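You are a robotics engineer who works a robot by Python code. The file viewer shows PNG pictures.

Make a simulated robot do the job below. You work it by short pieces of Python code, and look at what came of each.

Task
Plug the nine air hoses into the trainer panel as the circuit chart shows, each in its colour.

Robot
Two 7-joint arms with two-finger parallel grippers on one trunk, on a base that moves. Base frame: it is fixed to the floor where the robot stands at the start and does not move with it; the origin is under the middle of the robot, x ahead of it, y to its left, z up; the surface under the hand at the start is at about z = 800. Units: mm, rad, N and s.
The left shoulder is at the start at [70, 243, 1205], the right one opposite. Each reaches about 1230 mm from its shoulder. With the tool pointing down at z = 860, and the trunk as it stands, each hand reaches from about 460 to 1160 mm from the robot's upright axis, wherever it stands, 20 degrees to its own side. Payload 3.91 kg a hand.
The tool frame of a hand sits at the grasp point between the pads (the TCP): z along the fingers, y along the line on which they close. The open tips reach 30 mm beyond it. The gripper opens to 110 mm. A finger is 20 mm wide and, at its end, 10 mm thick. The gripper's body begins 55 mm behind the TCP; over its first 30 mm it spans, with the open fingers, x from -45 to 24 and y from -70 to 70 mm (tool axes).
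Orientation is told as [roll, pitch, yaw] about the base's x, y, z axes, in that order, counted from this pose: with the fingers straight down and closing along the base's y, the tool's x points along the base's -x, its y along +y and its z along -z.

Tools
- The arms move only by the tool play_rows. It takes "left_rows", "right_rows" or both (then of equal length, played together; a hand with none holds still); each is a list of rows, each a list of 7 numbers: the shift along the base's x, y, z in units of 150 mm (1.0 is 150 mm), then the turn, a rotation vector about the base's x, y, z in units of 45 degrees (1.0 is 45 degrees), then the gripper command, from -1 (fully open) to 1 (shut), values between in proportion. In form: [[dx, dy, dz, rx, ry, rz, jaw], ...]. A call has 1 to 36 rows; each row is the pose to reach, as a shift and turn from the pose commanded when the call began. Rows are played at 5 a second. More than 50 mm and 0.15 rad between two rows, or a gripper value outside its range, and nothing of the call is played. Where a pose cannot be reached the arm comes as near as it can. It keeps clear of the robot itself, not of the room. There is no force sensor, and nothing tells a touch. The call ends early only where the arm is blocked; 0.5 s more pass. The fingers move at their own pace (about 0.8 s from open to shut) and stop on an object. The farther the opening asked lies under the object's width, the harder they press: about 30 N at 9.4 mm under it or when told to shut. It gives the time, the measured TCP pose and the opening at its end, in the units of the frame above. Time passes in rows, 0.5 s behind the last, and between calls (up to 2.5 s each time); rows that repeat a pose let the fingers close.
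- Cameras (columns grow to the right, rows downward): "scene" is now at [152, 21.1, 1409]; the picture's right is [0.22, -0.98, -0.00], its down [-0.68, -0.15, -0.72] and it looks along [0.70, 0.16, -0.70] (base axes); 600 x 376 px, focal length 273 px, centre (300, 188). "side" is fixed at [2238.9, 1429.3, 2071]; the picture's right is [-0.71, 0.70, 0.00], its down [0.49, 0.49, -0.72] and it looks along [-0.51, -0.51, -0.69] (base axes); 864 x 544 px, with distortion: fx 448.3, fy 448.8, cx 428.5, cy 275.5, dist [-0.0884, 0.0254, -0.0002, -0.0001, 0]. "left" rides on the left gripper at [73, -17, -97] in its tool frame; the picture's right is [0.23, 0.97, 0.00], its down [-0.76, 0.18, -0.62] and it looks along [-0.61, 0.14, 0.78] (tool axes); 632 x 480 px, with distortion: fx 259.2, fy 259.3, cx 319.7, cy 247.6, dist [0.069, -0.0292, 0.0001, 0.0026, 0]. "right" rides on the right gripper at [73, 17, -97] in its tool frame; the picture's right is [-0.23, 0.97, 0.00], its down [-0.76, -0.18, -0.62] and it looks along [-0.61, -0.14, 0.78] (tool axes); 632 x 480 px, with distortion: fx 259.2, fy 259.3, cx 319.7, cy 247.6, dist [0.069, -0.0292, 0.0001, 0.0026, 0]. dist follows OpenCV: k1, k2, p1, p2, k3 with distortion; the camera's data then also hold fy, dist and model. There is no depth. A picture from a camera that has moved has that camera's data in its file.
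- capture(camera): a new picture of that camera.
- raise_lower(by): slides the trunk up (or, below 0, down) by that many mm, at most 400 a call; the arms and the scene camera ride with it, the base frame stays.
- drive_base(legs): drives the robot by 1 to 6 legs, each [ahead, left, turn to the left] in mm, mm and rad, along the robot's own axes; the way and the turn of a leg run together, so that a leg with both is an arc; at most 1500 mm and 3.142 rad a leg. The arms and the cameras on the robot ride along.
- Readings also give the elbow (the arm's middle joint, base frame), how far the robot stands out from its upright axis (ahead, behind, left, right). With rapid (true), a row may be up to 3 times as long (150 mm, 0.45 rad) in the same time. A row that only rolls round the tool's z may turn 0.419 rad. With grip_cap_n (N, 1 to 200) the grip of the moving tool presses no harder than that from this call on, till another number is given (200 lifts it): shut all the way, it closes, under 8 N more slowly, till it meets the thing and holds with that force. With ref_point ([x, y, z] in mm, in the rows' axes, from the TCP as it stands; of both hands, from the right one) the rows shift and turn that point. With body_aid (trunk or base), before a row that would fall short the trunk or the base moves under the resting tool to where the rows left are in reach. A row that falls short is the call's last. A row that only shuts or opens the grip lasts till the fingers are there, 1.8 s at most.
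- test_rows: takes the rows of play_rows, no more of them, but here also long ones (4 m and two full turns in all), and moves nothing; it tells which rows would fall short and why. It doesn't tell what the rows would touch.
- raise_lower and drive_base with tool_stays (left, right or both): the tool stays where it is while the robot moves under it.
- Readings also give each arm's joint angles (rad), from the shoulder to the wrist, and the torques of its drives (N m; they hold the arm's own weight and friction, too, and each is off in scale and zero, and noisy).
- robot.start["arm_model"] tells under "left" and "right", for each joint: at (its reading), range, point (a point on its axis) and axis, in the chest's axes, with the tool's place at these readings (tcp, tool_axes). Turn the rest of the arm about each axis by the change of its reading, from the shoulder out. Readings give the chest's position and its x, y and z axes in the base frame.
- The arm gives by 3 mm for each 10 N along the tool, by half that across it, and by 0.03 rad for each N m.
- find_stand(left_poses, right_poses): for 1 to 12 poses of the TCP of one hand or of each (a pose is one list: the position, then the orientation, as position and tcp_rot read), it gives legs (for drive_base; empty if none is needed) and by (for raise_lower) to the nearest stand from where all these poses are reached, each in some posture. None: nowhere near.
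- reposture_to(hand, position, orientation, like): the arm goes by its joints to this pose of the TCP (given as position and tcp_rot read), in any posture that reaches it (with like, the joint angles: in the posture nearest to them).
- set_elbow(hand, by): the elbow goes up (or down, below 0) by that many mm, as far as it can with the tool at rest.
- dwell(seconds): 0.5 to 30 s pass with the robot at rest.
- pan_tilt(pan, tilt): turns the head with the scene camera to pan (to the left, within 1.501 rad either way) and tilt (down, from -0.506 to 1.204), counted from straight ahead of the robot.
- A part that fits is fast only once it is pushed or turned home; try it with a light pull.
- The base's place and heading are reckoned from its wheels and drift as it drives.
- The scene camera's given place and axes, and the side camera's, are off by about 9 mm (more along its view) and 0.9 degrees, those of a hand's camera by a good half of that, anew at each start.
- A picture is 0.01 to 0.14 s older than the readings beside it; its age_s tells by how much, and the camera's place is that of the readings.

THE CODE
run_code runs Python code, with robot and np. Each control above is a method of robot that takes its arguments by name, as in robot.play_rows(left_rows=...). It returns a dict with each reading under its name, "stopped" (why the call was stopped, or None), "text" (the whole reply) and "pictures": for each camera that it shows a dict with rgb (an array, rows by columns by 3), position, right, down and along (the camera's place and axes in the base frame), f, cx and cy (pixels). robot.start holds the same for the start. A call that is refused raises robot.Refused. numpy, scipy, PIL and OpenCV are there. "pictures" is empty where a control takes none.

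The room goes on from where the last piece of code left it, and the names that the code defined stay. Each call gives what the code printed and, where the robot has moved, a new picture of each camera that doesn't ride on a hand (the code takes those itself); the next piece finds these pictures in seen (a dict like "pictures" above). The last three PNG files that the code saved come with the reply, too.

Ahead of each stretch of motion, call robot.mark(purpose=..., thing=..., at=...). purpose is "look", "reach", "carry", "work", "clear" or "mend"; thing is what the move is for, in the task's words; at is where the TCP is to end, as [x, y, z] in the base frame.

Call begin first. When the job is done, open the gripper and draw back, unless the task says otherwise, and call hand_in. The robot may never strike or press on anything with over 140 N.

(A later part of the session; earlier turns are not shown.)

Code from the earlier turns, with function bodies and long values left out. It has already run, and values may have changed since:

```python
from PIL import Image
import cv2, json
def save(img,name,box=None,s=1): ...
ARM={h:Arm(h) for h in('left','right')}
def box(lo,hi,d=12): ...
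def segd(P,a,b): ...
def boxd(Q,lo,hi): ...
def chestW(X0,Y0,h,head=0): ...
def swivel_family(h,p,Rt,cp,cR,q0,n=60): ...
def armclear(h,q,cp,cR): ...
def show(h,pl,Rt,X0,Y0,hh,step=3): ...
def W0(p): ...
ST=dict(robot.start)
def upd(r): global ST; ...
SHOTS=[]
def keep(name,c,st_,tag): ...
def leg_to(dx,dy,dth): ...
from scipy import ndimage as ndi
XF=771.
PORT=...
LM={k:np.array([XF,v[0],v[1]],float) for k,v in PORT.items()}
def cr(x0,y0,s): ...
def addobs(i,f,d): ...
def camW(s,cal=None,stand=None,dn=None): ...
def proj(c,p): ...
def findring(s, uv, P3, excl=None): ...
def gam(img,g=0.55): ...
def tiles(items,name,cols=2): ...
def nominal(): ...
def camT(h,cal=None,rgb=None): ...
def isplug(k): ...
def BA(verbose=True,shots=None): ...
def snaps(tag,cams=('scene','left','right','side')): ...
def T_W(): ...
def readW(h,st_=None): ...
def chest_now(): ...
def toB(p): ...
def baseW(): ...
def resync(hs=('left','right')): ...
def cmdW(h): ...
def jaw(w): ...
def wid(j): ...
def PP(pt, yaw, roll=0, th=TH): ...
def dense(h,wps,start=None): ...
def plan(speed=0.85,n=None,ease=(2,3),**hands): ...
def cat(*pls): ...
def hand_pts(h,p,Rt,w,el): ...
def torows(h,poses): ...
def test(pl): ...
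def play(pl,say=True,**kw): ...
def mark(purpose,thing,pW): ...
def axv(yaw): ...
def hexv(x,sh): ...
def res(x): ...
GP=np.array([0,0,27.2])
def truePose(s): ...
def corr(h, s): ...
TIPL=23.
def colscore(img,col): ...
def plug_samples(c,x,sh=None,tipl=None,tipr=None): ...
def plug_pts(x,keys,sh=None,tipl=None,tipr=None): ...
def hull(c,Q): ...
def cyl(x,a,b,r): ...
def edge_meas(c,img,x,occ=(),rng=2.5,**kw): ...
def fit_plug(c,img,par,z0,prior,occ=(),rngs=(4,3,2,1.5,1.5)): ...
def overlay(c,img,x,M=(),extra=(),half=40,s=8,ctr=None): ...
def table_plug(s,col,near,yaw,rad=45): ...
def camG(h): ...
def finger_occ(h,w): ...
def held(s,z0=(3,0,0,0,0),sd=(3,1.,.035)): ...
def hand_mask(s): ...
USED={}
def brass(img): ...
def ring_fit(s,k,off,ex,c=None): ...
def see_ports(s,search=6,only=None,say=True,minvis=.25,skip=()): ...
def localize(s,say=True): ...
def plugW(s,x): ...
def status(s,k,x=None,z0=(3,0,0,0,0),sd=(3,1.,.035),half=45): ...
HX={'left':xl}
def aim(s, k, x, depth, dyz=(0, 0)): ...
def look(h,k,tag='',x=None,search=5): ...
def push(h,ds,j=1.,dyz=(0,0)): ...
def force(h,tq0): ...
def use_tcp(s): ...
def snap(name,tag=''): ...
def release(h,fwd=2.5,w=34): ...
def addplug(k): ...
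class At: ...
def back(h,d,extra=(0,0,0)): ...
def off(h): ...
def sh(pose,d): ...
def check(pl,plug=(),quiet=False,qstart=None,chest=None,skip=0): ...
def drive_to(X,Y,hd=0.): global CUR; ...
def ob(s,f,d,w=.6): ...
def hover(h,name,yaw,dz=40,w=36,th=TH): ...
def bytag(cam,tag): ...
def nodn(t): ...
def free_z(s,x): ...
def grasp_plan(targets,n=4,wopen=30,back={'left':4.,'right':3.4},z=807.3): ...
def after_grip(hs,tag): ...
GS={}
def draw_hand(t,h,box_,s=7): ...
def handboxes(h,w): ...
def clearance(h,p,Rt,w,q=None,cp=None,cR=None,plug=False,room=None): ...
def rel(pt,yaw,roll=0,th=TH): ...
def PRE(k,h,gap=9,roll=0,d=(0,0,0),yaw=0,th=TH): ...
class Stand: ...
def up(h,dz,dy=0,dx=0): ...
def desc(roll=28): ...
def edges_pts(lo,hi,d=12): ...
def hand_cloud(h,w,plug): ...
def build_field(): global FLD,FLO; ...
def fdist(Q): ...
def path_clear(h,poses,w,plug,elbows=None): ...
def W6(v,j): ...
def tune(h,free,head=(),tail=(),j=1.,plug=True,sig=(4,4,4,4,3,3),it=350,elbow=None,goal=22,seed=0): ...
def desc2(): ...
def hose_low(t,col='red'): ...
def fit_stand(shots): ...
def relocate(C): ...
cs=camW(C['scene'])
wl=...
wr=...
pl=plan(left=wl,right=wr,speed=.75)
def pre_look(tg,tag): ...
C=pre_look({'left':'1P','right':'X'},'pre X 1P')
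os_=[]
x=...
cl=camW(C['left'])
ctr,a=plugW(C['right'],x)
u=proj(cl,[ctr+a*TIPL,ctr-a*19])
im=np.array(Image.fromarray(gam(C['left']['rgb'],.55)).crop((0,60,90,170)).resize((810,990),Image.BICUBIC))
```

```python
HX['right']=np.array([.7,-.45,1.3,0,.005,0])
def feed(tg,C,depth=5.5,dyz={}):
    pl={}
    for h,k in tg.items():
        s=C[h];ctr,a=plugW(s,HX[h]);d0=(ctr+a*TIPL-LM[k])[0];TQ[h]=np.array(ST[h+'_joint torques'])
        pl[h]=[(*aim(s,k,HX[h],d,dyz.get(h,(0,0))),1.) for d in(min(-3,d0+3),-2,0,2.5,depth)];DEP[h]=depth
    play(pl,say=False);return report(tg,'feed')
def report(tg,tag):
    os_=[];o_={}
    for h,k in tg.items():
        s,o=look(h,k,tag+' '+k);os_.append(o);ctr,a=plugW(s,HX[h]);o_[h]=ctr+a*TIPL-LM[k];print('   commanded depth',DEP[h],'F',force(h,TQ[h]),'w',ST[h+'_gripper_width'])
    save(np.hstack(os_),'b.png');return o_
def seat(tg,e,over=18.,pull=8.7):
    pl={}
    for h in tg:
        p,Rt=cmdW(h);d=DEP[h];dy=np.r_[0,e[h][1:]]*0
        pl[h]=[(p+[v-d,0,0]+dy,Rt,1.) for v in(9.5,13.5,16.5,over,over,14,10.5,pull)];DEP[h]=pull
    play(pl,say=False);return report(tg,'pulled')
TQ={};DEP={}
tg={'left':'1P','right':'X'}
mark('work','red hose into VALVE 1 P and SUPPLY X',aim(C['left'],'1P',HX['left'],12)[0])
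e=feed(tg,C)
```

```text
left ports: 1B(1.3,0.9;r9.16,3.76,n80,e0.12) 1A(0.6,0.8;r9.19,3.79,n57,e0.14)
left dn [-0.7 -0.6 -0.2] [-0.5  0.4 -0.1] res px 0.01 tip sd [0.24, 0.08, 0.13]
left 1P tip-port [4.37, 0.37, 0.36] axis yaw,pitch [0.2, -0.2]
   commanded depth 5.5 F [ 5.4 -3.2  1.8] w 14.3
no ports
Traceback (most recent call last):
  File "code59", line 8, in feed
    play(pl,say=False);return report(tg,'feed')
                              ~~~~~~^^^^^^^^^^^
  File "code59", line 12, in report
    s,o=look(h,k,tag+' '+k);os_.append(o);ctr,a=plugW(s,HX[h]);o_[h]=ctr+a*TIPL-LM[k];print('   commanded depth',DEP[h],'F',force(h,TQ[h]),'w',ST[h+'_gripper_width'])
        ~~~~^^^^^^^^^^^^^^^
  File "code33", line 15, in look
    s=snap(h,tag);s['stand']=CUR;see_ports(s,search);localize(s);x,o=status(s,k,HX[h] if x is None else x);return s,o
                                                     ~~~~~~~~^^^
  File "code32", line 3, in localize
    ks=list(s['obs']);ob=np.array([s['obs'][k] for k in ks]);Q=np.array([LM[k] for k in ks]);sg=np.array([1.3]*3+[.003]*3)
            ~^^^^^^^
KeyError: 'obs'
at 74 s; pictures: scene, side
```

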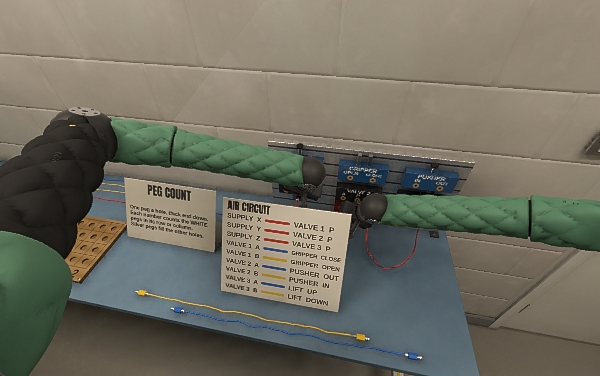

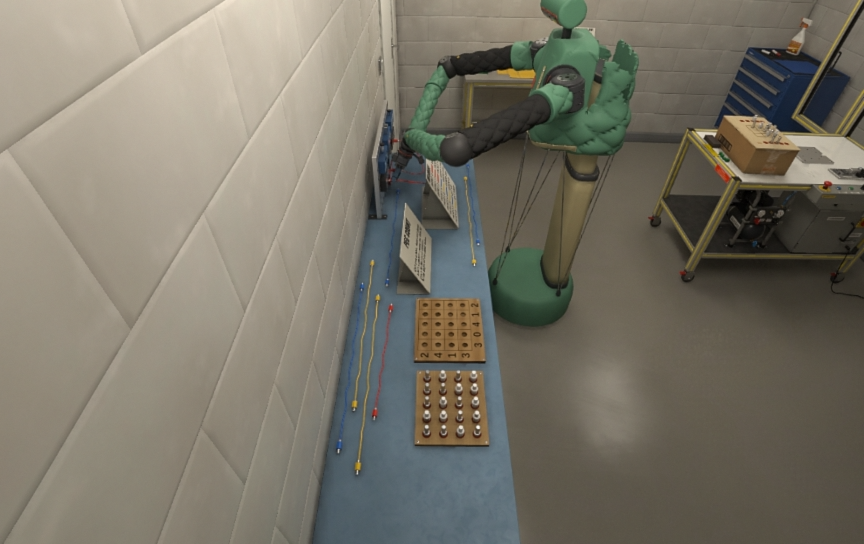

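```python
BLK=[(375,942.4),(575,942.4),(775,942.4),(375,1037.3),(575,1037.3),(775,1037.3),(575,852.4)]
RES=.4;YY=np.arange(290,860,RES);ZZ=np.arange(830,1100,RES);GY,GZ=np.meshgrid(YY,ZZ);GRID=np.stack([0*GY+XF,GY,GZ],-1)
def ortho(s):
    c=camW(s);uv=proj(c,GRID.reshape(-1,3)).reshape(*GY.shape,2).astype(np.float32);d=GRID-c['position'];dist=np.linalg.norm(d,axis=-1)
    im=cv2.remap(s['rgb'],uv[...,0],uv[...,1],cv2.INTER_CUBIC);m=cv2.remap((~hand_mask(s)).astype(np.uint8),uv[...,0],uv[...,1],cv2.INTER_NEAREST)>0
    m&=(d@c['along']>.55*dist)&(uv[...,0]>3)&(uv[...,1]>3)&(uv[...,0]<s['rgb'].shape[1]-4)&(uv[...,1]<s['rgb'].shape[0]-4)
    q=c['f']/dist*(d[...,0]/dist)
    return im,m,q
good=[t for t in SHOTS if t['cam'] in ARM and 'dn' in t and sum(k in PORT for k in t.get('obs',{}))>=2]
OR=[ortho(t) for t in good];print([(t['cam'],t['tag']) for t in good])
Q=np.stack([o[2]*o[1] for o in OR]);bi=Q.argmax(0);best=np.take_along_axis(np.stack([o[0] for o in OR]),bi[None,...,None],0)[0]
save(np.ascontiguousarray(best[::-1,::-1]),'a.png')
s=SHOTS[-1];print(s['tag']);save(s['rgb'],'b.png',None,2)
```

```text
[('right', 'start'), ('left', 'stand1'), ('left', 'raised'), ('left', 'pre red L'), ('left', 'pre Z'), ('right', 'pre Z'), ('left', 'in Z 3'), ('left', 'in Z 7'), ('left', 'in Z 15'), ('left', 'in Z 18'), ('left', 'pull Z'), ('left', 'pre 3P'), ('right', 'pre 3P'), ('right', 'in 3P'), ('right', 'in 3P'), ('right', 'home 3P'), ('right', 'pull 3P'), ('left', 'panel2'), ('right', 'panel2'), ('left', 'pre X 1P'), ('right', 'pre X 1P'), ('left', 'feed 1P')]
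feed X
at 74 s; pictures: a.png, b.png
```

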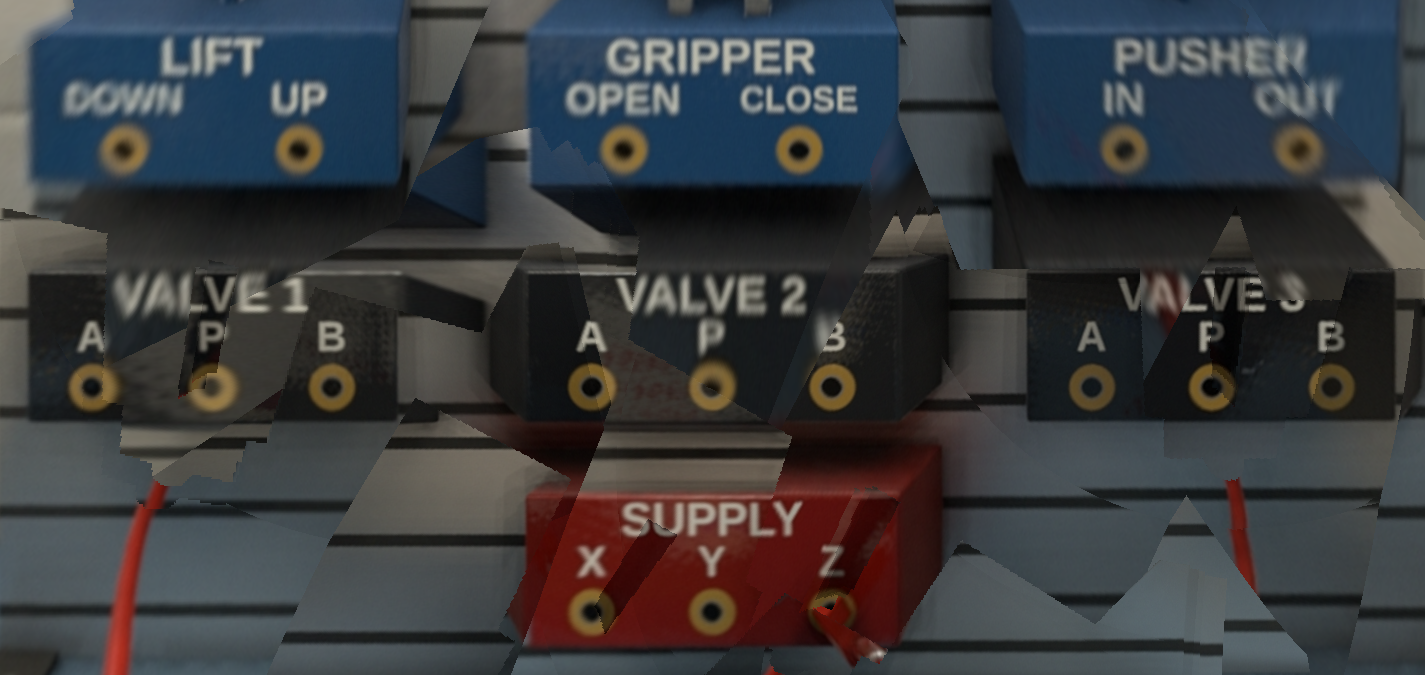

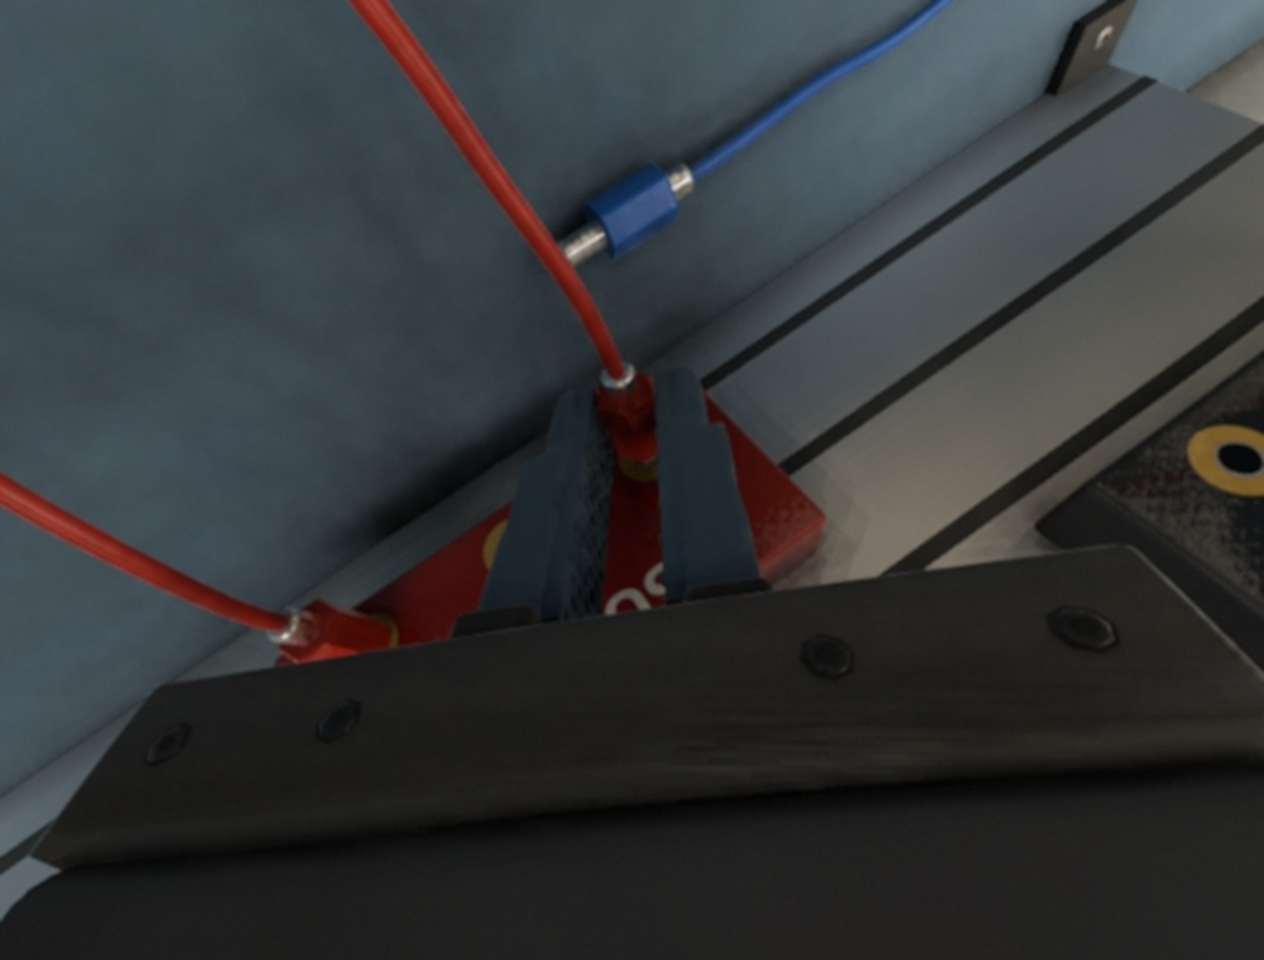

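```python
def wfeat(im): return im.min(2).astype(np.float32)
TZ=np.zeros(GY.shape,bool)
for y,z in BLK: TZ|=(abs(GY-y)<68)&(GZ>z+11)&(GZ<z+45.5)
def make_template():
    global TPL,PATCH
    good=[t for t in SHOTS if t['cam'] in ARM and 'dn' in t and sum(k in PORT for k in t.get('obs',{}))>=2][-40:]+[SHOTS[5]]
    num=np.zeros(GY.shape,np.float32);den=num.copy()+1e-9
    for t in good:
        im,m,q=ortho(t);f=wfeat(im);m=ndi.binary_erosion(m,iterations=2);f0=np.where(m,f,255);lo=ndi.gaussian_filter(ndi.minimum_filter(f0,25),4);hi=ndi.gaussian_filter(ndi.maximum_filter(np.where(m,f,0),41),6)
        g=np.clip((f-lo)/np.maximum(hi-lo,50),0,1.2);w=m*q**3*(colscore(im,'yel')<.9);num+=g*w;den+=w
    TPL=(num/den*TZ).astype(np.float32);PATCH=[];gy,gz=np.gradient(ndi.gaussian_filter(TPL,1))[::-1]
    for y,z in BLK:
        for dz in(20.,36.5):
            for dy in np.arange(-60,61,12):
                i=int(round((z+dz-ZZ[0])/RES));j=int(round((y+dy-YY[0])/RES));sl=(slice(i-20,i+21),slice(j-20,j+21))
                if (TPL[sl]>.5).mean()>.13: PATCH.append((i,j))
make_template();print(len(PATCH));save((np.clip(TPL,0,1)*255).astype(np.uint8)[::-1,::-1].copy(),'a.png')
def see_text(s,search=3.,say=True):
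    c=camW(s);im,m,q=ortho(s);f=wfeat(im);n=int(search/RES);o=s.setdefault('obs',{});out=[]
    bad=(colscore(im,'yel')>.9);m=m&~ndi.binary_dilation(bad,iterations=3)
    for k in [k for k in o if k.startswith('T_')]: o.pop(k)
    gy,gz=np.gradient(TPL)[::-1]
    for i,j in PATCH:
        sl=(slice(i-20,i+21),slice(j-20,j+21));mm=m[sl]
        if mm.mean()<.45 or q[i,j]<.6 or i-20-n<0: continue
        a=f[sl][mm];a=a-a.mean()
        if a.std()<8: continue
        big=TPL[i-20-n:i+21+n,j-20-n:j+21+n]
        if big.shape!=(41+2*n,41+2*n): continue
        Wn=np.lib.stride_tricks.sliding_window_view(big,(41,41))[...,mm];Wn=Wn-Wn.mean(-1,keepdims=True);cc=(Wn@a)/(np.linalg.norm(Wn,axis=-1)*np.linalg.norm(a)+1e-6)
        u,v=np.unravel_index(cc.argmax(),cc.shape)
        if cc[u,v]<.88 or u in(0,2*n) or v in(0,2*n): continue
        g=np.array([cc[u+1,v]-cc[u-1,v],cc[u,v+1]-cc[u,v-1]])/2;Hs=np.array([[cc[u+1,v]+cc[u-1,v]-2*cc[u,v],0],[0,cc[u,v+1]+cc[u,v-1]-2*cc[u,v]]]);Hs[0,1]=Hs[1,0]=(cc[u+1,v+1]+cc[u-1,v-1]-cc[u+1,v-1]-cc[u-1,v+1])/4
        if np.linalg.eigvalsh(-Hs)[0]<.012: continue
        d=np.array([u-n,v-n])-np.linalg.solve(Hs,g);k=f'T_{i}_{j}';LM[k]=GRID[i,j].copy();uv=proj(c,GRID[i,j]-[0,d[1]*RES,d[0]*RES])[0];o[k]=(*uv,.45);out.append(uv-proj(c,LM[k])[0])
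    if say: print(s['cam'],'letters:',len(out),np.median(out,0) if out else '')
_localize=localize
def localize(s,say=True):
    if s.get('obs'): _localize(s,False)
    see_text(s,say=say)
    if s.get('obs'): _localize(s,say)
    else: print(s['cam'],'NO FEATURES, reading only')
src_fix=True
def see_ports(s,search=6,only=None,say=True,minvis=.2,skip=()):
    c=camW(s);ex=hand_mask(s);Bm=brass(s['rgb']);t=np.arange(24)*np.pi/12;circ=np.stack([0*t,np.cos(t),np.sin(t)],1);H_,W_=Bm.shape;cand={};ob=s.setdefault('obs',{})
    Lm=ndi.gaussian_filter(s['rgb'][...,:2].astype(float).mean(2),.5)
    for k in PORT:
        if k in USED or k in skip or (only and k not in only): continue
        d=LM[k]-c['position']
        if d@c['along']<0.5*np.linalg.norm(d) or d[0]<0.2*np.linalg.norm(d): continue
        p=proj(c,LM[k]+6.5*circ);ok=(p.min(1)>3)&(p[:,0]<W_-4)&(p[:,1]<H_-4);pi=p.round().astype(int)
        ok[ok]=~ex[pi[ok,1],pi[ok,0]]
        if ok.mean()>=minvis: cand[k]=(p[ok],proj(c,LM[k]+11.5*circ)[ok],proj(c,LM[k]+1.5*circ)[ok])
    for k in PORT: ob.pop(k,None)
    if not cand: print(s['cam'],'no ports');return
    at=lambda A,p,dx,dy:ndi.map_coordinates(A,[p[:,1]+dy,p[:,0]+dx],order=1,mode='nearest')
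    def sc_(Q,dx,dy): return (np.sqrt(at(Bm,Q[0],dx,dy))*np.clip((at(Lm,Q[0],dx,dy)-np.maximum(at(Lm,Q[1],dx,dy),at(Lm,Q[2],dx,dy)))/35,0,1)).mean()
    allp=[np.vstack([v[i] for v in cand.values()]) for i in range(3)];g=np.arange(-search,search+.1,.5 if search<5 else 1)
    best=max((sc_(allp,dx,dy)-.002*np.hypot(dx,dy),dx,dy) for dx in g for dy in g);out=[]
    for k,Q in cand.items():
        g=np.arange(-3,3.1,.5) if s['cam'] in ARM else np.arange(-1.5,1.6,.5)
        b=max((sc_(Q,best[1]+dx,best[2]+dy)-.004*np.hypot(dx,dy),best[1]+dx,best[2]+dy) for dx in g for dy in g)
        if b[0]<.2: continue
        uv=proj(c,LM[k])[0];ppm=np.linalg.norm(proj(c,LM[k]+[0,0,1])[0]-uv),np.linalg.norm(proj(c,LM[k]+[0,1,0])[0]-uv)
        if min(ppm)>.75:
            r=ring_fit(s,k,b[1:],ex,c)
            if r is None or r[4]>.4: continue
            ob[k]=(*(uv+r[0]),max(.15,r[4]*1.5));out.append(f"{k}({r[0][0]:.1f},{r[0][1]:.1f};n{r[2]})")
        elif len(Q[0])>18:
            r=findring(s,uv+b[1:],LM[k],ex)
            if r is None: continue
            x,rms,col=r
            if np.linalg.norm(x[:2]-uv-b[1:])<1.5 and 8.5<x[2]<10.2 and rms<11: ob[k]=(x[0],x[1],.22);out.append(f"{k}({x[0]-uv[0]:.1f},{x[1]-uv[1]:.1f})")
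    if say: print(s['cam'],'ports:',' '.join(out))
e=report(tg,'feed')
```

```text
82
left ports: 2A(3.5,0.9;n43) 1B(1.3,0.8;n80) 1A(0.6,0.9;n57)
left letters: 6 [0. 0.]
left dn [-0.8 -0.4  0. ] [-1.3  1.3 -1.6] res px 0.16 tip sd [0.14, 0.07, 0.08]
left 1P tip-port [4.25, 0.35, 0.41] axis yaw,pitch [0.1, -0.2]
   commanded depth 5.5 F [ 5.4 -3.2  1.8] w 14.3
right ports: 1B(-1.5,-0.5;n48)
right letters: 1 [-2.5  0.4]
right dn [1.1 1.2 0.5] [-0.  -0.5  0.4] res px 0.14 tip sd [0.4, 0.25, 0.17]
right X tip-port [3.07, -0.38, 0.4] axis yaw,pitch [0.3, 0.2]
   commanded depth 5.5 F [ 5.9 -0.2 -1.6] w 14.6
at 74 s; pictures: a.png, b.png
```

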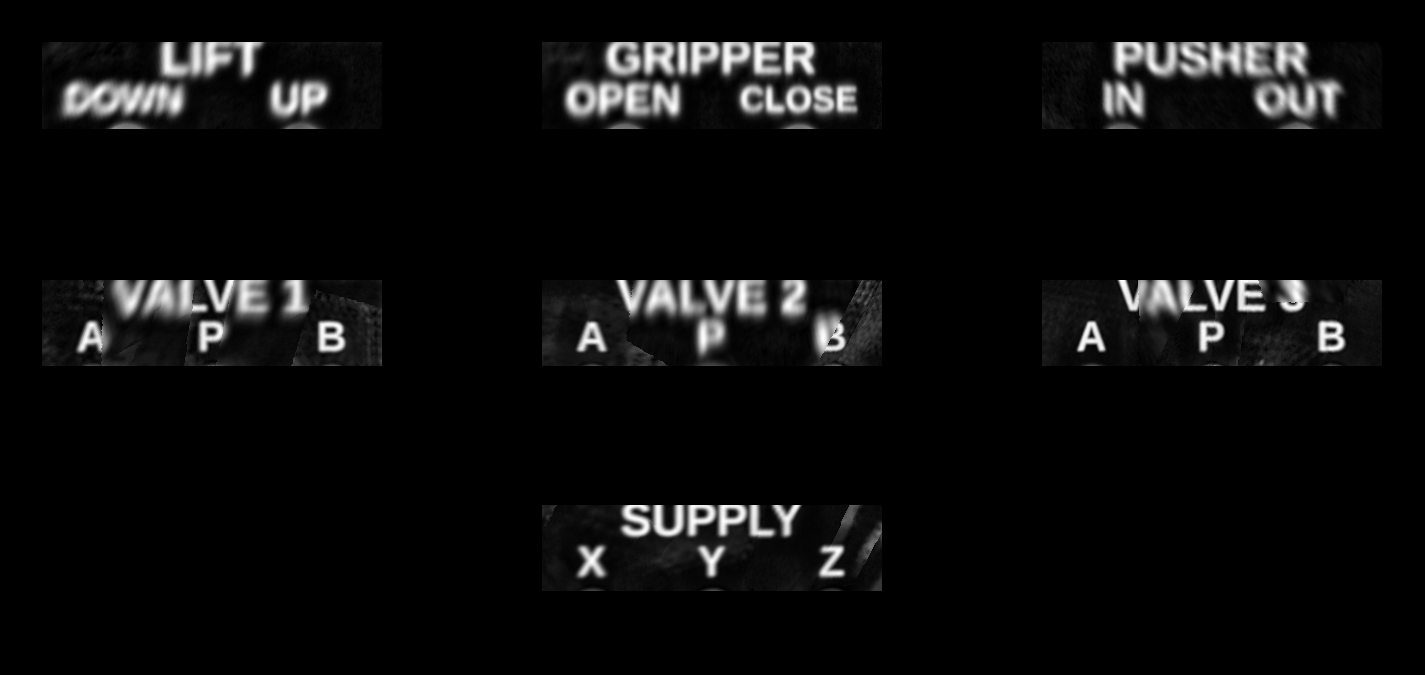

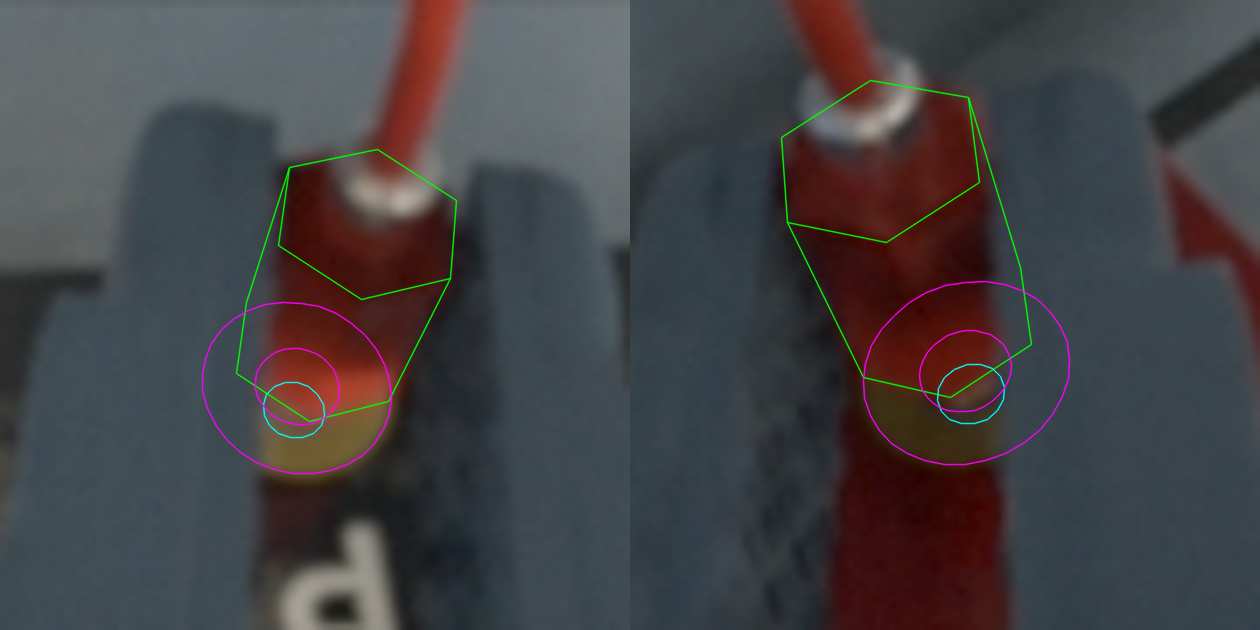

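```python
e=seat(tg,e,over=18.5,pull=9.)
```

```text
left ports: 1B(0.7,0.2;n80) 1A(0.9,-0.0;n78)
left letters: 4 [-0.  0.]
left dn [ 0.3 -0.3 -0.3] [ 0.8  0.1 -1.1] res px 0.18 tip sd [0.2, 0.07, 0.11]
left 1P tip-port [13.29, 0.43, 0.31] axis yaw,pitch [-0.0, 0.4]
   commanded depth 9.0 F [-7.8 -3.4  2.2] w 14.3
right ports: 1B(-0.1,1.7;n30)
right letters: 1 [-0.5 -0.2]
right dn [-0.1  0.5 -0.3] [-1.   0.1  0.7] res px 0.06 tip sd [0.39, 0.24, 0.17]
right X tip-port [11.46, -0.43, 0.41] axis yaw,pitch [0.4, 0.4]
   commanded depth 9.0 F [-4.6 -2.6 -5. ] w 14.6
at 76 s; pictures: scene, side, b.png
```

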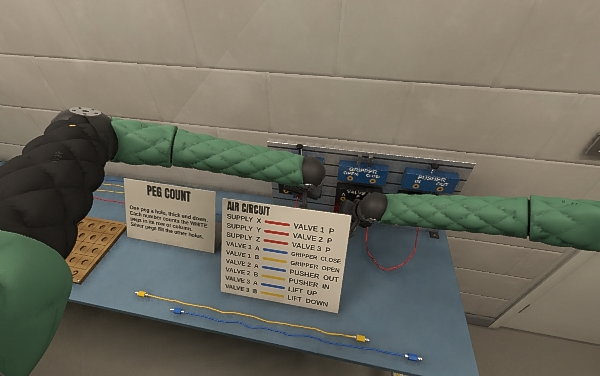

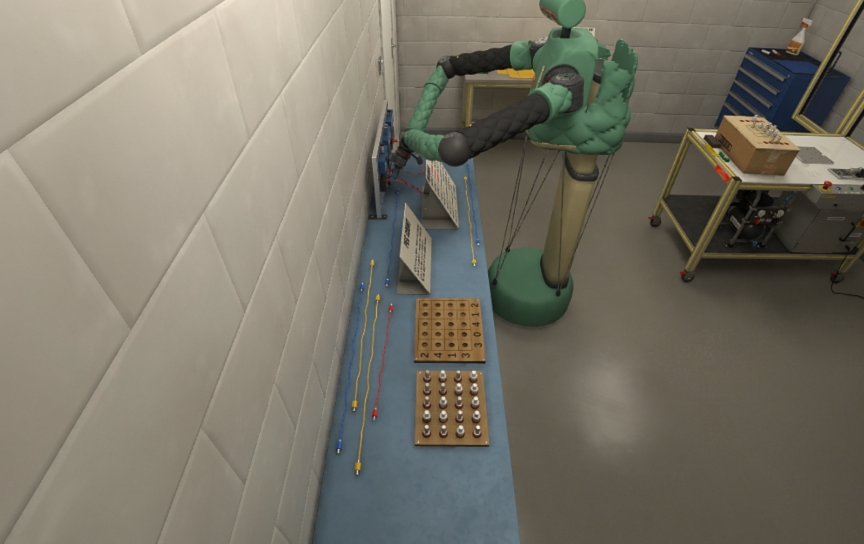

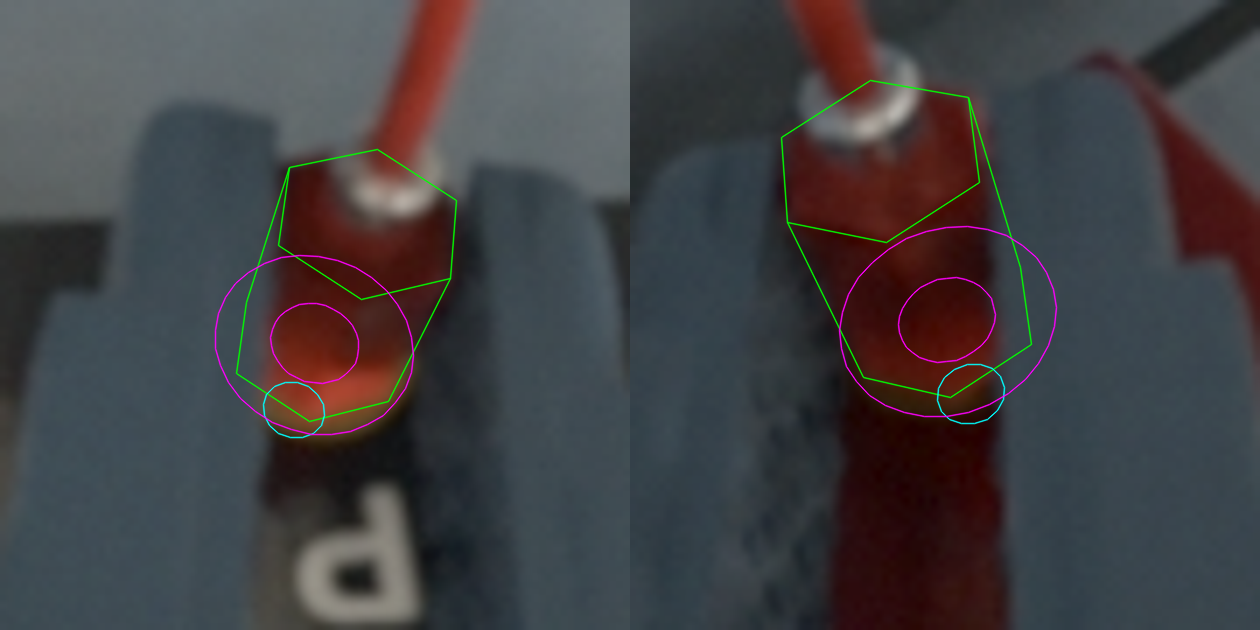

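```python
play(push('right',[-1,-2]),say=False);DEP['right']=7.;e=report({'right':'X'},'pulled')
```

```text
right ports: 
right letters: 1 [-1.1  0.6]
right dn [0.  0.6 0.1] [ 0.1 -0.1  0.4] res px 0.03 tip sd [1.23, 0.25, 0.49]
right X tip-port [10.87, -0.45, 0.12] axis yaw,pitch [0.3, 0.5]
   commanded depth 7.0 F [-7.5 -2.6 -0.7] w 14.6
at 77 s; pictures: scene, side, b.png
```

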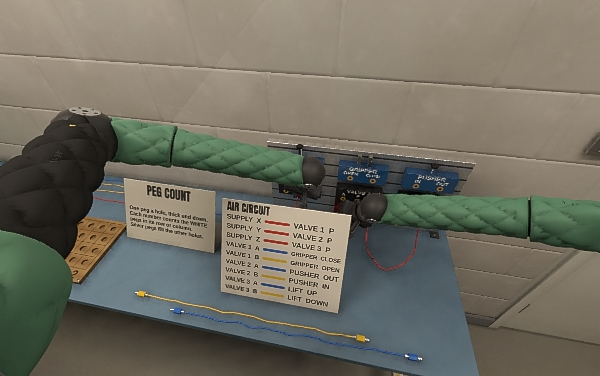

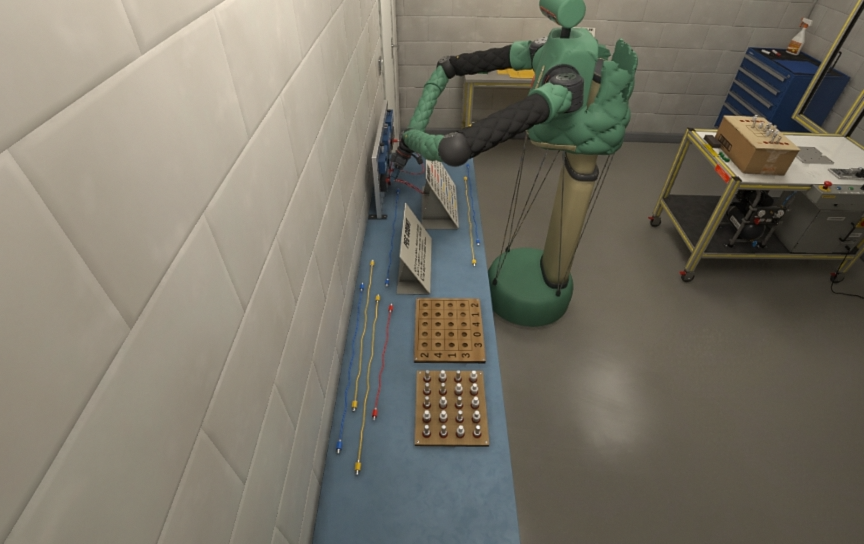

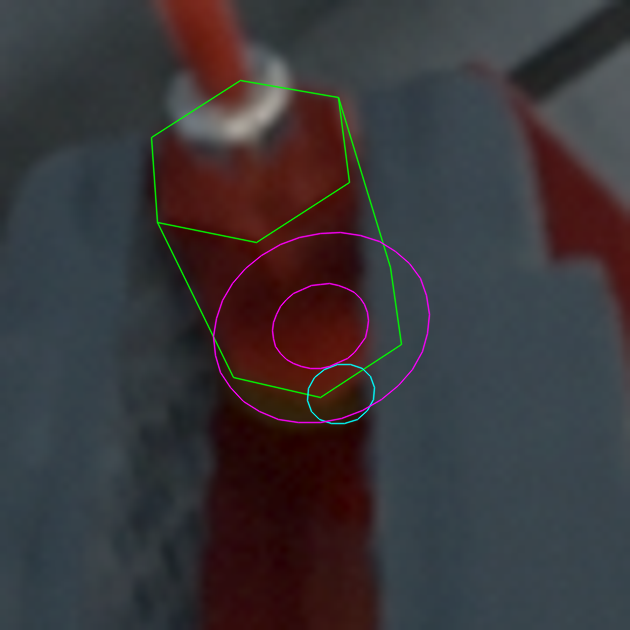

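```python
sh_=[t for t in SHOTS if t['cam']=='right' and t['tag'] in('feed X','pulled X')];print([t['tag'] for t in sh_])
a,b=sh_[-2],sh_[-1]
def flow(a,b,pts,win=21):
    ga,gb=[cv2.GaussianBlur(cv2.cvtColor(t['rgb'],cv2.COLOR_RGB2GRAY),(0,0),.7) for t in(a,b)];p=np.array(pts,np.float32).reshape(-1,1,2)
    q,st_,er=cv2.calcOpticalFlowPyrLK(ga,gb,p,None,winSize=(win,win),maxLevel=1,criteria=(3,50,1e-3));return (q-p).reshape(-1,2)
ca=camW(a);feat={'blue plug':LM['blu2R'],'footL':LM['footL'],'Zplug':LM['Z']-[25,0,0],'corner':np.array([771,649,900.]),'S':np.array([771,603,889.])}
for k,v in feat.items():
    u=proj(ca,v)[0]
    if 10<u[0]<620 and 10<u[1]<470: print(k,u,flow(a,b,[u])[0].round(2).tolist(),'per mm back',(proj(ca,v+[1,0,0])[0]-u).round(2).tolist())
for t in sh_: print(t['tag'],readW('right',t['st'])[0],t['st']['right_tcp_rot'],t['st']['right_joint torques'])
tiles([(gam(t['rgb'],.5),(280,170,400,320),5) for t in(a,b)],'a.png')
```

```text
['feed X', 'feed X', 'pulled X', 'pulled X']
blue plug [313.8  89.8] [-2.0199999809265137, 5.230000019073486] per mm back [0.41, 1.84]
Zplug [132.8 310.6] [3.440000057220459, 0.75] per mm back [1.89, 0.46]
corner [413.  248.9] [-0.46000000834465027, 1.6100000143051147] per mm back [-0.24, 0.84]
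S [325.1 285.5] [0.5400000214576721, 0.8700000047683716] per mm back [0.35, 0.58]
feed X [737.8 610.6 875.5] [0.529, -0.381, -1.009] [47.39, 6.04, 15.08, 4.22, -0.63, -0.25, -0.41]
feed X [737.8 610.6 875.5] [0.529, -0.381, -1.009] [47.39, 6.04, 15.08, 4.22, -0.63, -0.25, -0.41]
pulled X [747.4 611.2 876.3] [0.534, -0.384, -1.01] [40.66, 4.93, 9.15, 7.38, 1.14, 0.35, -0.49]
pulled X [746.6 611.1 875.5] [0.534, -0.386, -1.011] [40.13, 4.53, 10.9, 10.57, 0.81, -0.1, -0.39]
at 77 s; pictures: a.png
```

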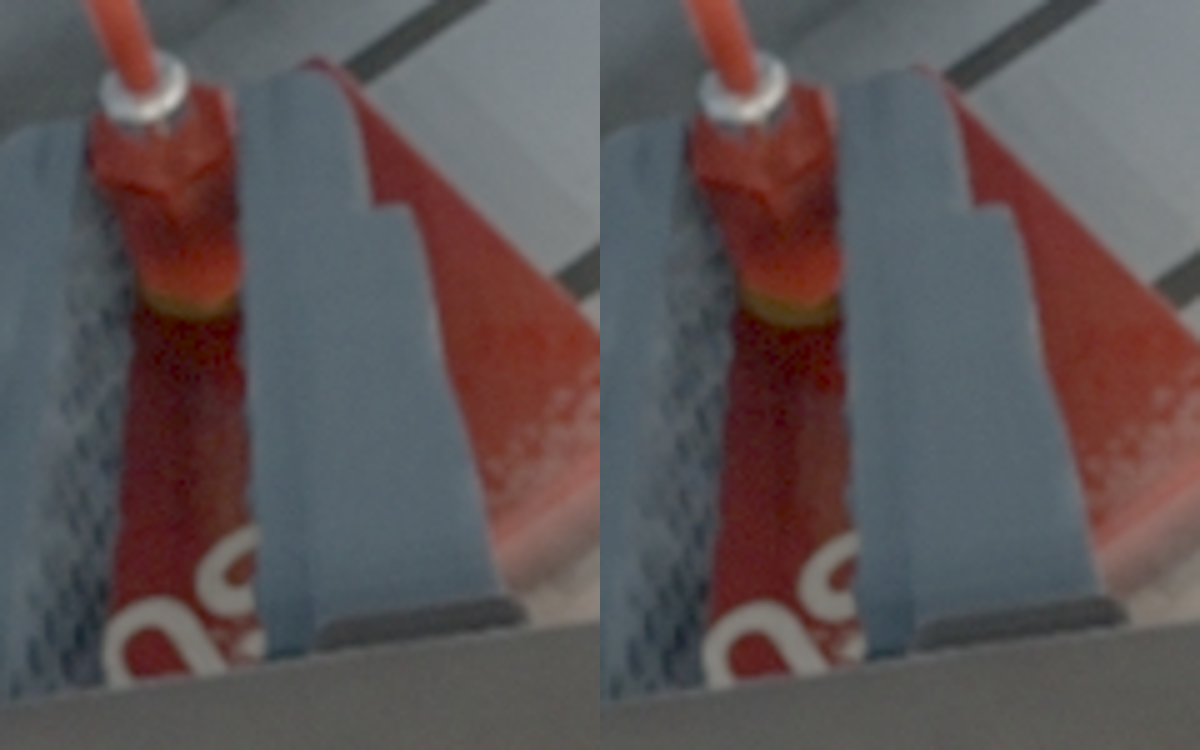

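```python
mark('work','red hose into SUPPLY X, pressed home again',cmdW('right')[0]+[5,0,0])
play(push('right',[4,8,11.5,14,15]),say=False);DEP['right']=22.
e=report({'right':'X'},'home');c_=SHOTS[-1]
for k,v in feat.items():
    u=proj(ca,v)[0]
    if k!='blue plug' and 10<u[0]<620 and 10<u[1]<470: print(k,u,flow(a,c_,[u])[0].round(2).tolist(),'per mm back',(proj(ca,v+[1,0,0])[0]-u).round(2).tolist())
tiles([(gam(t['rgb'],.5),(280,170,400,320),5) for t in(a,c_)],'a.png')
```

```text
right ports: 
right letters: 1 [-0.4  1.6]
right dn [-0.2  0.5 -0.4] [0.1 0.3 0.3] res px 0.04 tip sd [1.23, 0.25, 0.53]
right X tip-port [12.48, -0.29, -0.14] axis yaw,pitch [0.8, -0.8]
   commanded depth 22.0 F [28.7  4.8 -8.9] w 14.6
Zplug [132.8 310.6] [-2.109999895095825, -1.809999942779541] per mm back [1.89, 0.46]
corner [413.  248.9] [0.2199999988079071, -0.17000000178813934] per mm back [-0.24, 0.84]
S [325.1 285.5] [-0.4699999988079071, -0.4300000071525574] per mm back [0.35, 0.58]
at 78 s; pictures: scene, side, b.png, a.png
```

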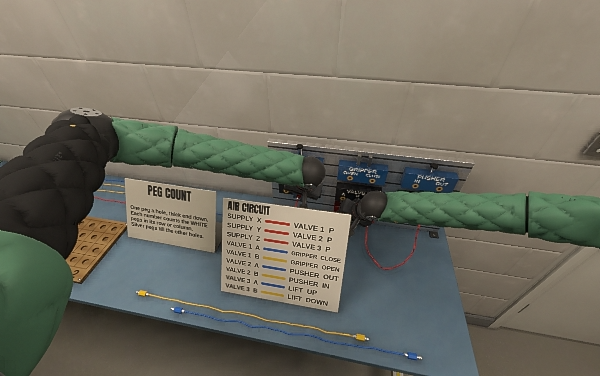

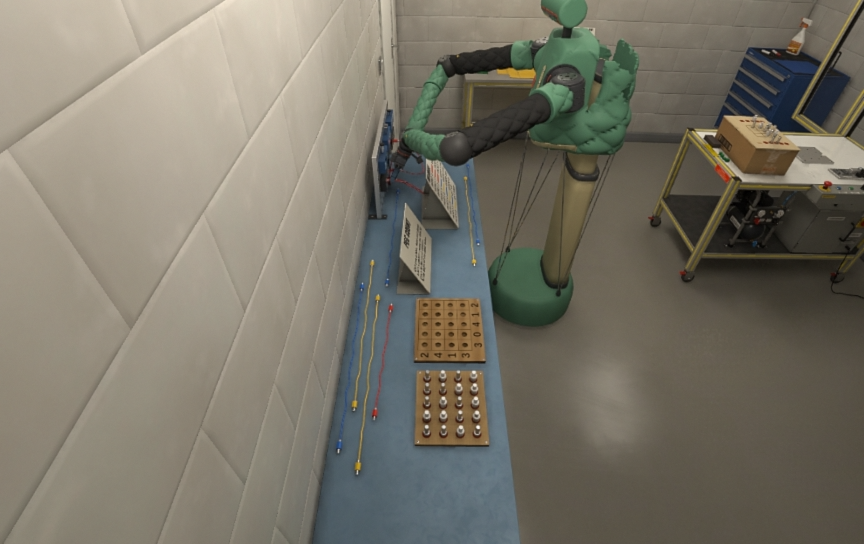

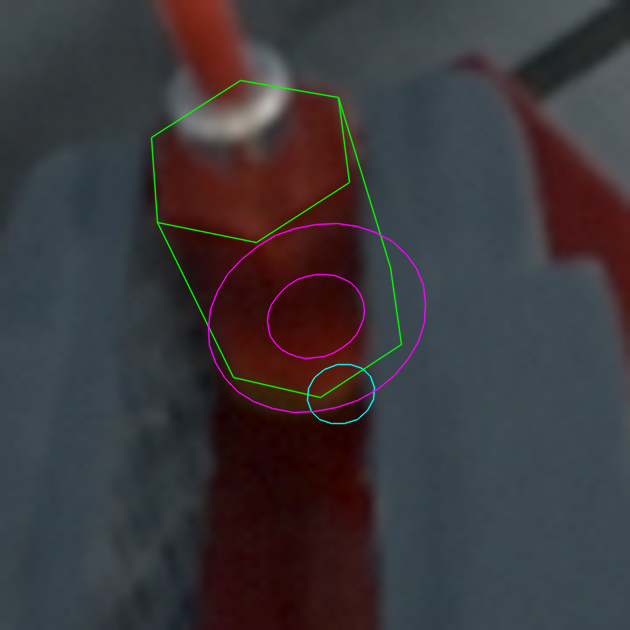

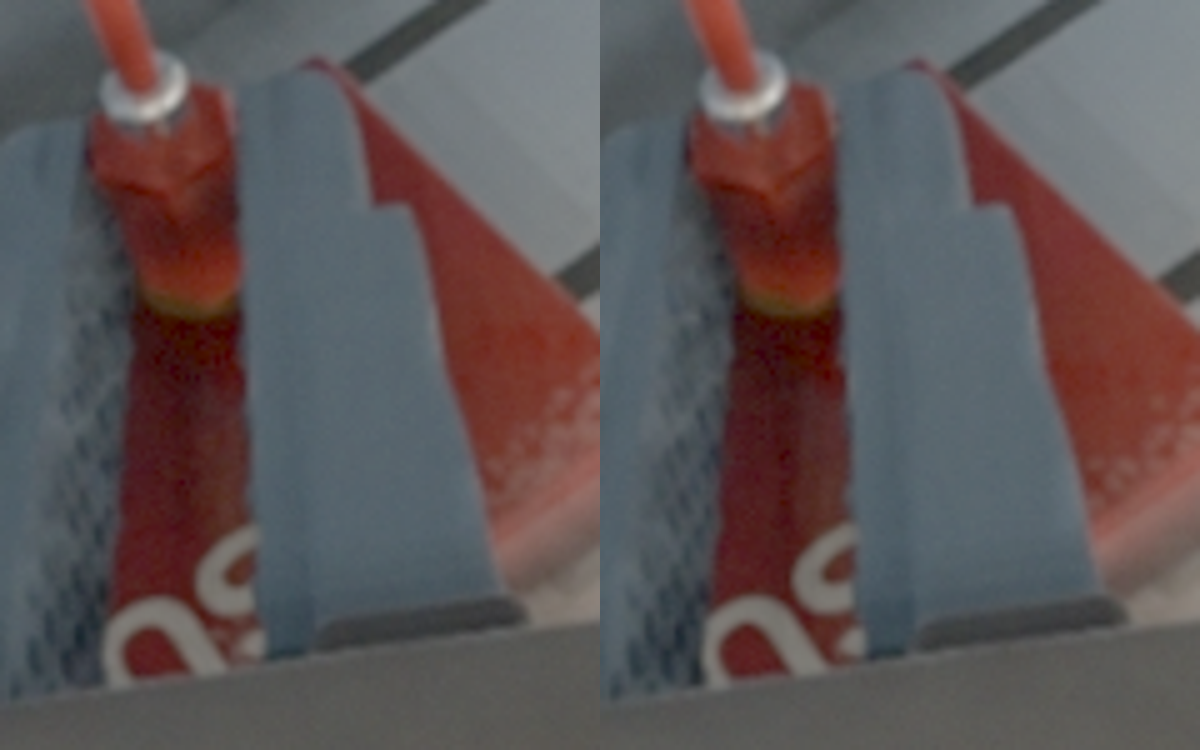

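```python
play(push('right',[-6,-10.5,-13,-14.5]),say=False);DEP['right']=7.5
e=report({'right':'X'},'pulled');d_=SHOTS[-1]
for k,v in feat.items():
    u=proj(ca,v)[0]
    if k!='blue plug' and 10<u[0]<620 and 10<u[1]<470: print(k,u,flow(a,d_,[u])[0].round(2).tolist(),'per mm back',(proj(ca,v+[1,0,0])[0]-u).round(2).tolist())
tiles([(gam(t['rgb'],.5),(280,170,400,320),5) for t in(c_,d_)],'a.png')
```

```text
right ports: 
right letters: 1 [-1.5  1.8]
right dn [-0.1  1.  -0.2] [0.2 0.2 0.6] res px 0.05 tip sd [1.23, 0.25, 0.5]
right X tip-port [11.34, -0.38, 0.22] axis yaw,pitch [0.4, 0.4]
   commanded depth 7.5 F [-8.4 -4.2 -0.4] w 14.6
Zplug [132.8 310.6] [-0.09000000357627869, 0.5699999928474426] per mm back [1.89, 0.46]
corner [413.  248.9] [0.8899999856948853, 1.090000033378601] per mm back [-0.24, 0.84]
S [325.1 285.5] [0.17000000178813934, 0.5099999904632568] per mm back [0.35, 0.58]
at 79 s; pictures: scene, side, b.png, a.png
```

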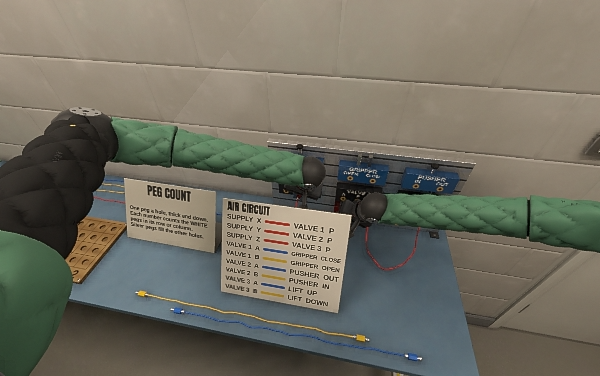

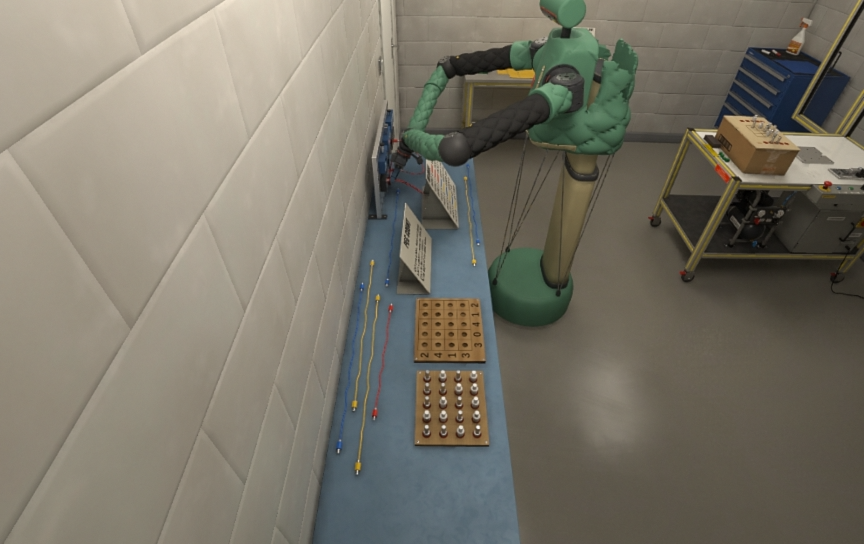

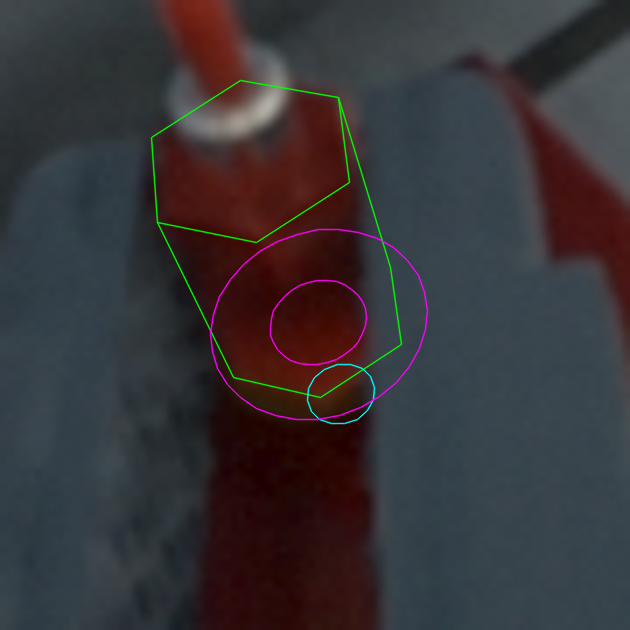

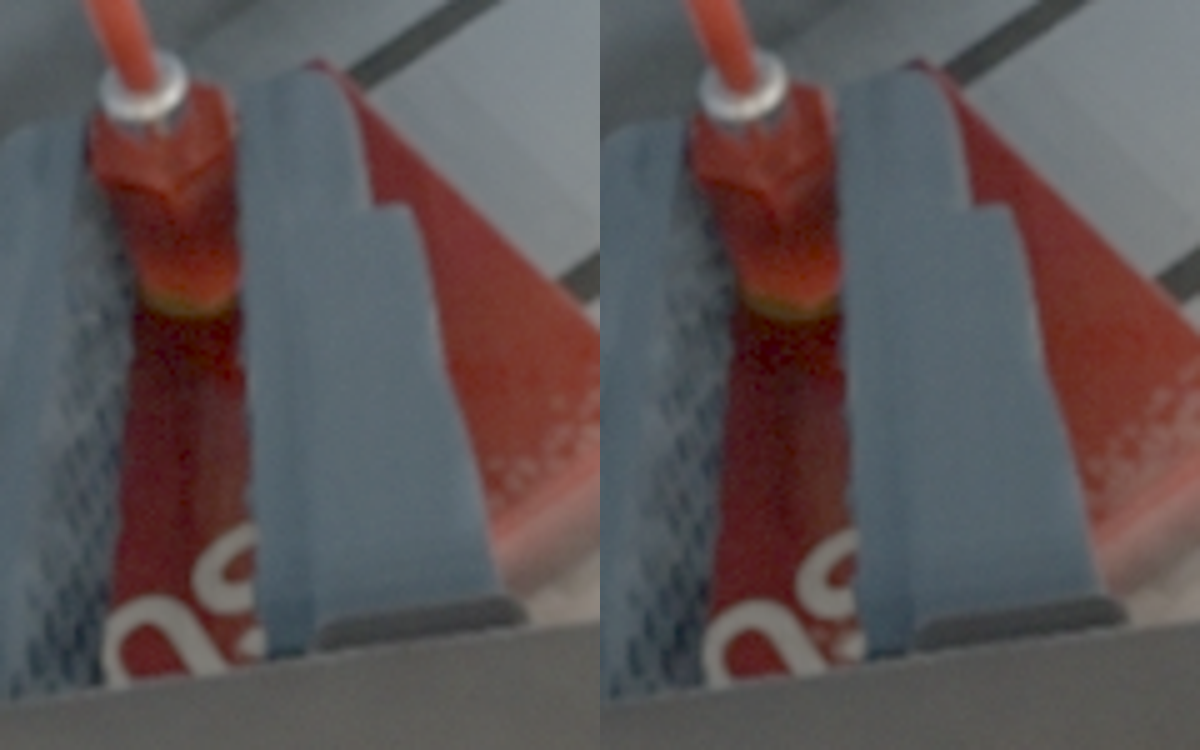

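```python
for k in('X','1P'): USED[k]='red';addplug(k)
build_field()
def release2(hs,w=32):
    o={}
    for h,fwd in hs.items(): p,Rt=cmdW(h);o[h]=[(p+[fwd,0,0],Rt,1.),(p+[fwd,0,0],Rt,jaw(w))]
    return o
p1=release2({'left':3.8,'right':3.6})
with At(p1):
    wl=tune('left',[[738,785,985,22,10,24],[712,800,1050,48,2,23]],head=[(*back('left',16,(0,0,6)),jaw(32))],tail=[W6([690,825,1140,68,0,16],jaw(36))],j=jaw(32),plug=False,elbow=[470,1160,1320])
    wr=tune('right',[[725,560,925,-10,25,24],[705,470,1020,-42,8,22]],head=[(*back('right',25,(-3,0,0)),jaw(32))],tail=[W6([690,400,1135,-68,0,16],jaw(36))],j=jaw(32),plug=False,elbow=[480,120,1260])
    p2=plan(left=wl,right=wr,speed=.8)
pl=cat(p1,p2);qs=check(pl,skip=4)
```

```text
left tuned [[736, 777, 970, 22, 8, 25], [724, 801, 1064, -3, 2, 7]] clear [5, 12, 15, 16, 15, 23, 21, 30, 42, 47, 48, 49, 50, 52, 55, 59, 62] min 5.4
right tuned [[716, 560, 917, 17, 35, 19], [705, 470, 1020, -41, 8, 28]] clear [4, 23, 24, 21, 28, 36, 47, 47, 45, 43, 33, 27, 30, 47, 46, 49, 57] min 4.1
left 25 rows, step 31 0.111 ikerr 0.0 jmargin 0.31 (6, 24) q [1.53, 0.81, -1.63, 1.96, 1.32, -1.7, 2.35] elbow [ 439. 1213. 1385.] | chart:cam=10@3 panel*:f2=15@5 plugs*:f2=15@5 panel:bulge=16@6
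right 25 rows, step 31 0.108 ikerr 0.0 jmargin 0.32 (3, 9) q [1.82, 0.71, -2.0, 1.93, -1.69, 1.46, -0.76] elbow [ 439.   36. 1493.] | panel:bulge=12@0 chart:cam=26@16 panel*:f2=27@4 plugs:body=35@0 plugs*:f2=37@6
arm-arm 67 @ 0 plug sep max 425 end 425
at 79 s; pictures: none, as the robot has not moved
```

```python
with At(p1):
    wl=[(*back('left',16,(0,0,5)),jaw(32)),W6([729,780,985,10,8,13],jaw(32)),W6([712,800,1070,25,2,9],jaw(32)),W6([690,825,1140,62,0,12],jaw(36))]
    wr=[(*back('right',25,(-3,0,0)),jaw(32)),W6([722,550,920,-4,28,22],jaw(32)),W6([707,460,1020,-32,10,22],jaw(32)),W6([690,400,1135,-66,0,16],jaw(36))]
    p2=plan(left=wl,right=wr,speed=.7)
pl=cat(p1,p2);qs=check(pl,skip=4)
```

```text
left 21 rows, step 28 0.081 ikerr 0.0 jmargin 0.35 (6, 20) q [1.51, 0.83, -1.59, 1.96, 1.34, -1.66, 2.22] elbow [ 429. 1224. 1376.] | chart:cam=7@4 panel:bulge=12@7 panel*:f2=20@4 plugs*:f2=21@4
right 21 rows, step 32 0.093 ikerr 0.0 jmargin 0.4 (6, 20) q [1.63, 0.76, -1.76, 1.94, -1.79, 1.61, -0.82] elbow [ 434.   18. 1420.] | panel:bulge=12@0 panel*:f1=29@4 plugs*:f2=35@4 plugs:body=35@0 chart:cam=43@4
arm-arm 67 @ 0 plug sep max 425 end 425
at 79 s; pictures: none, as the robot has not moved
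```

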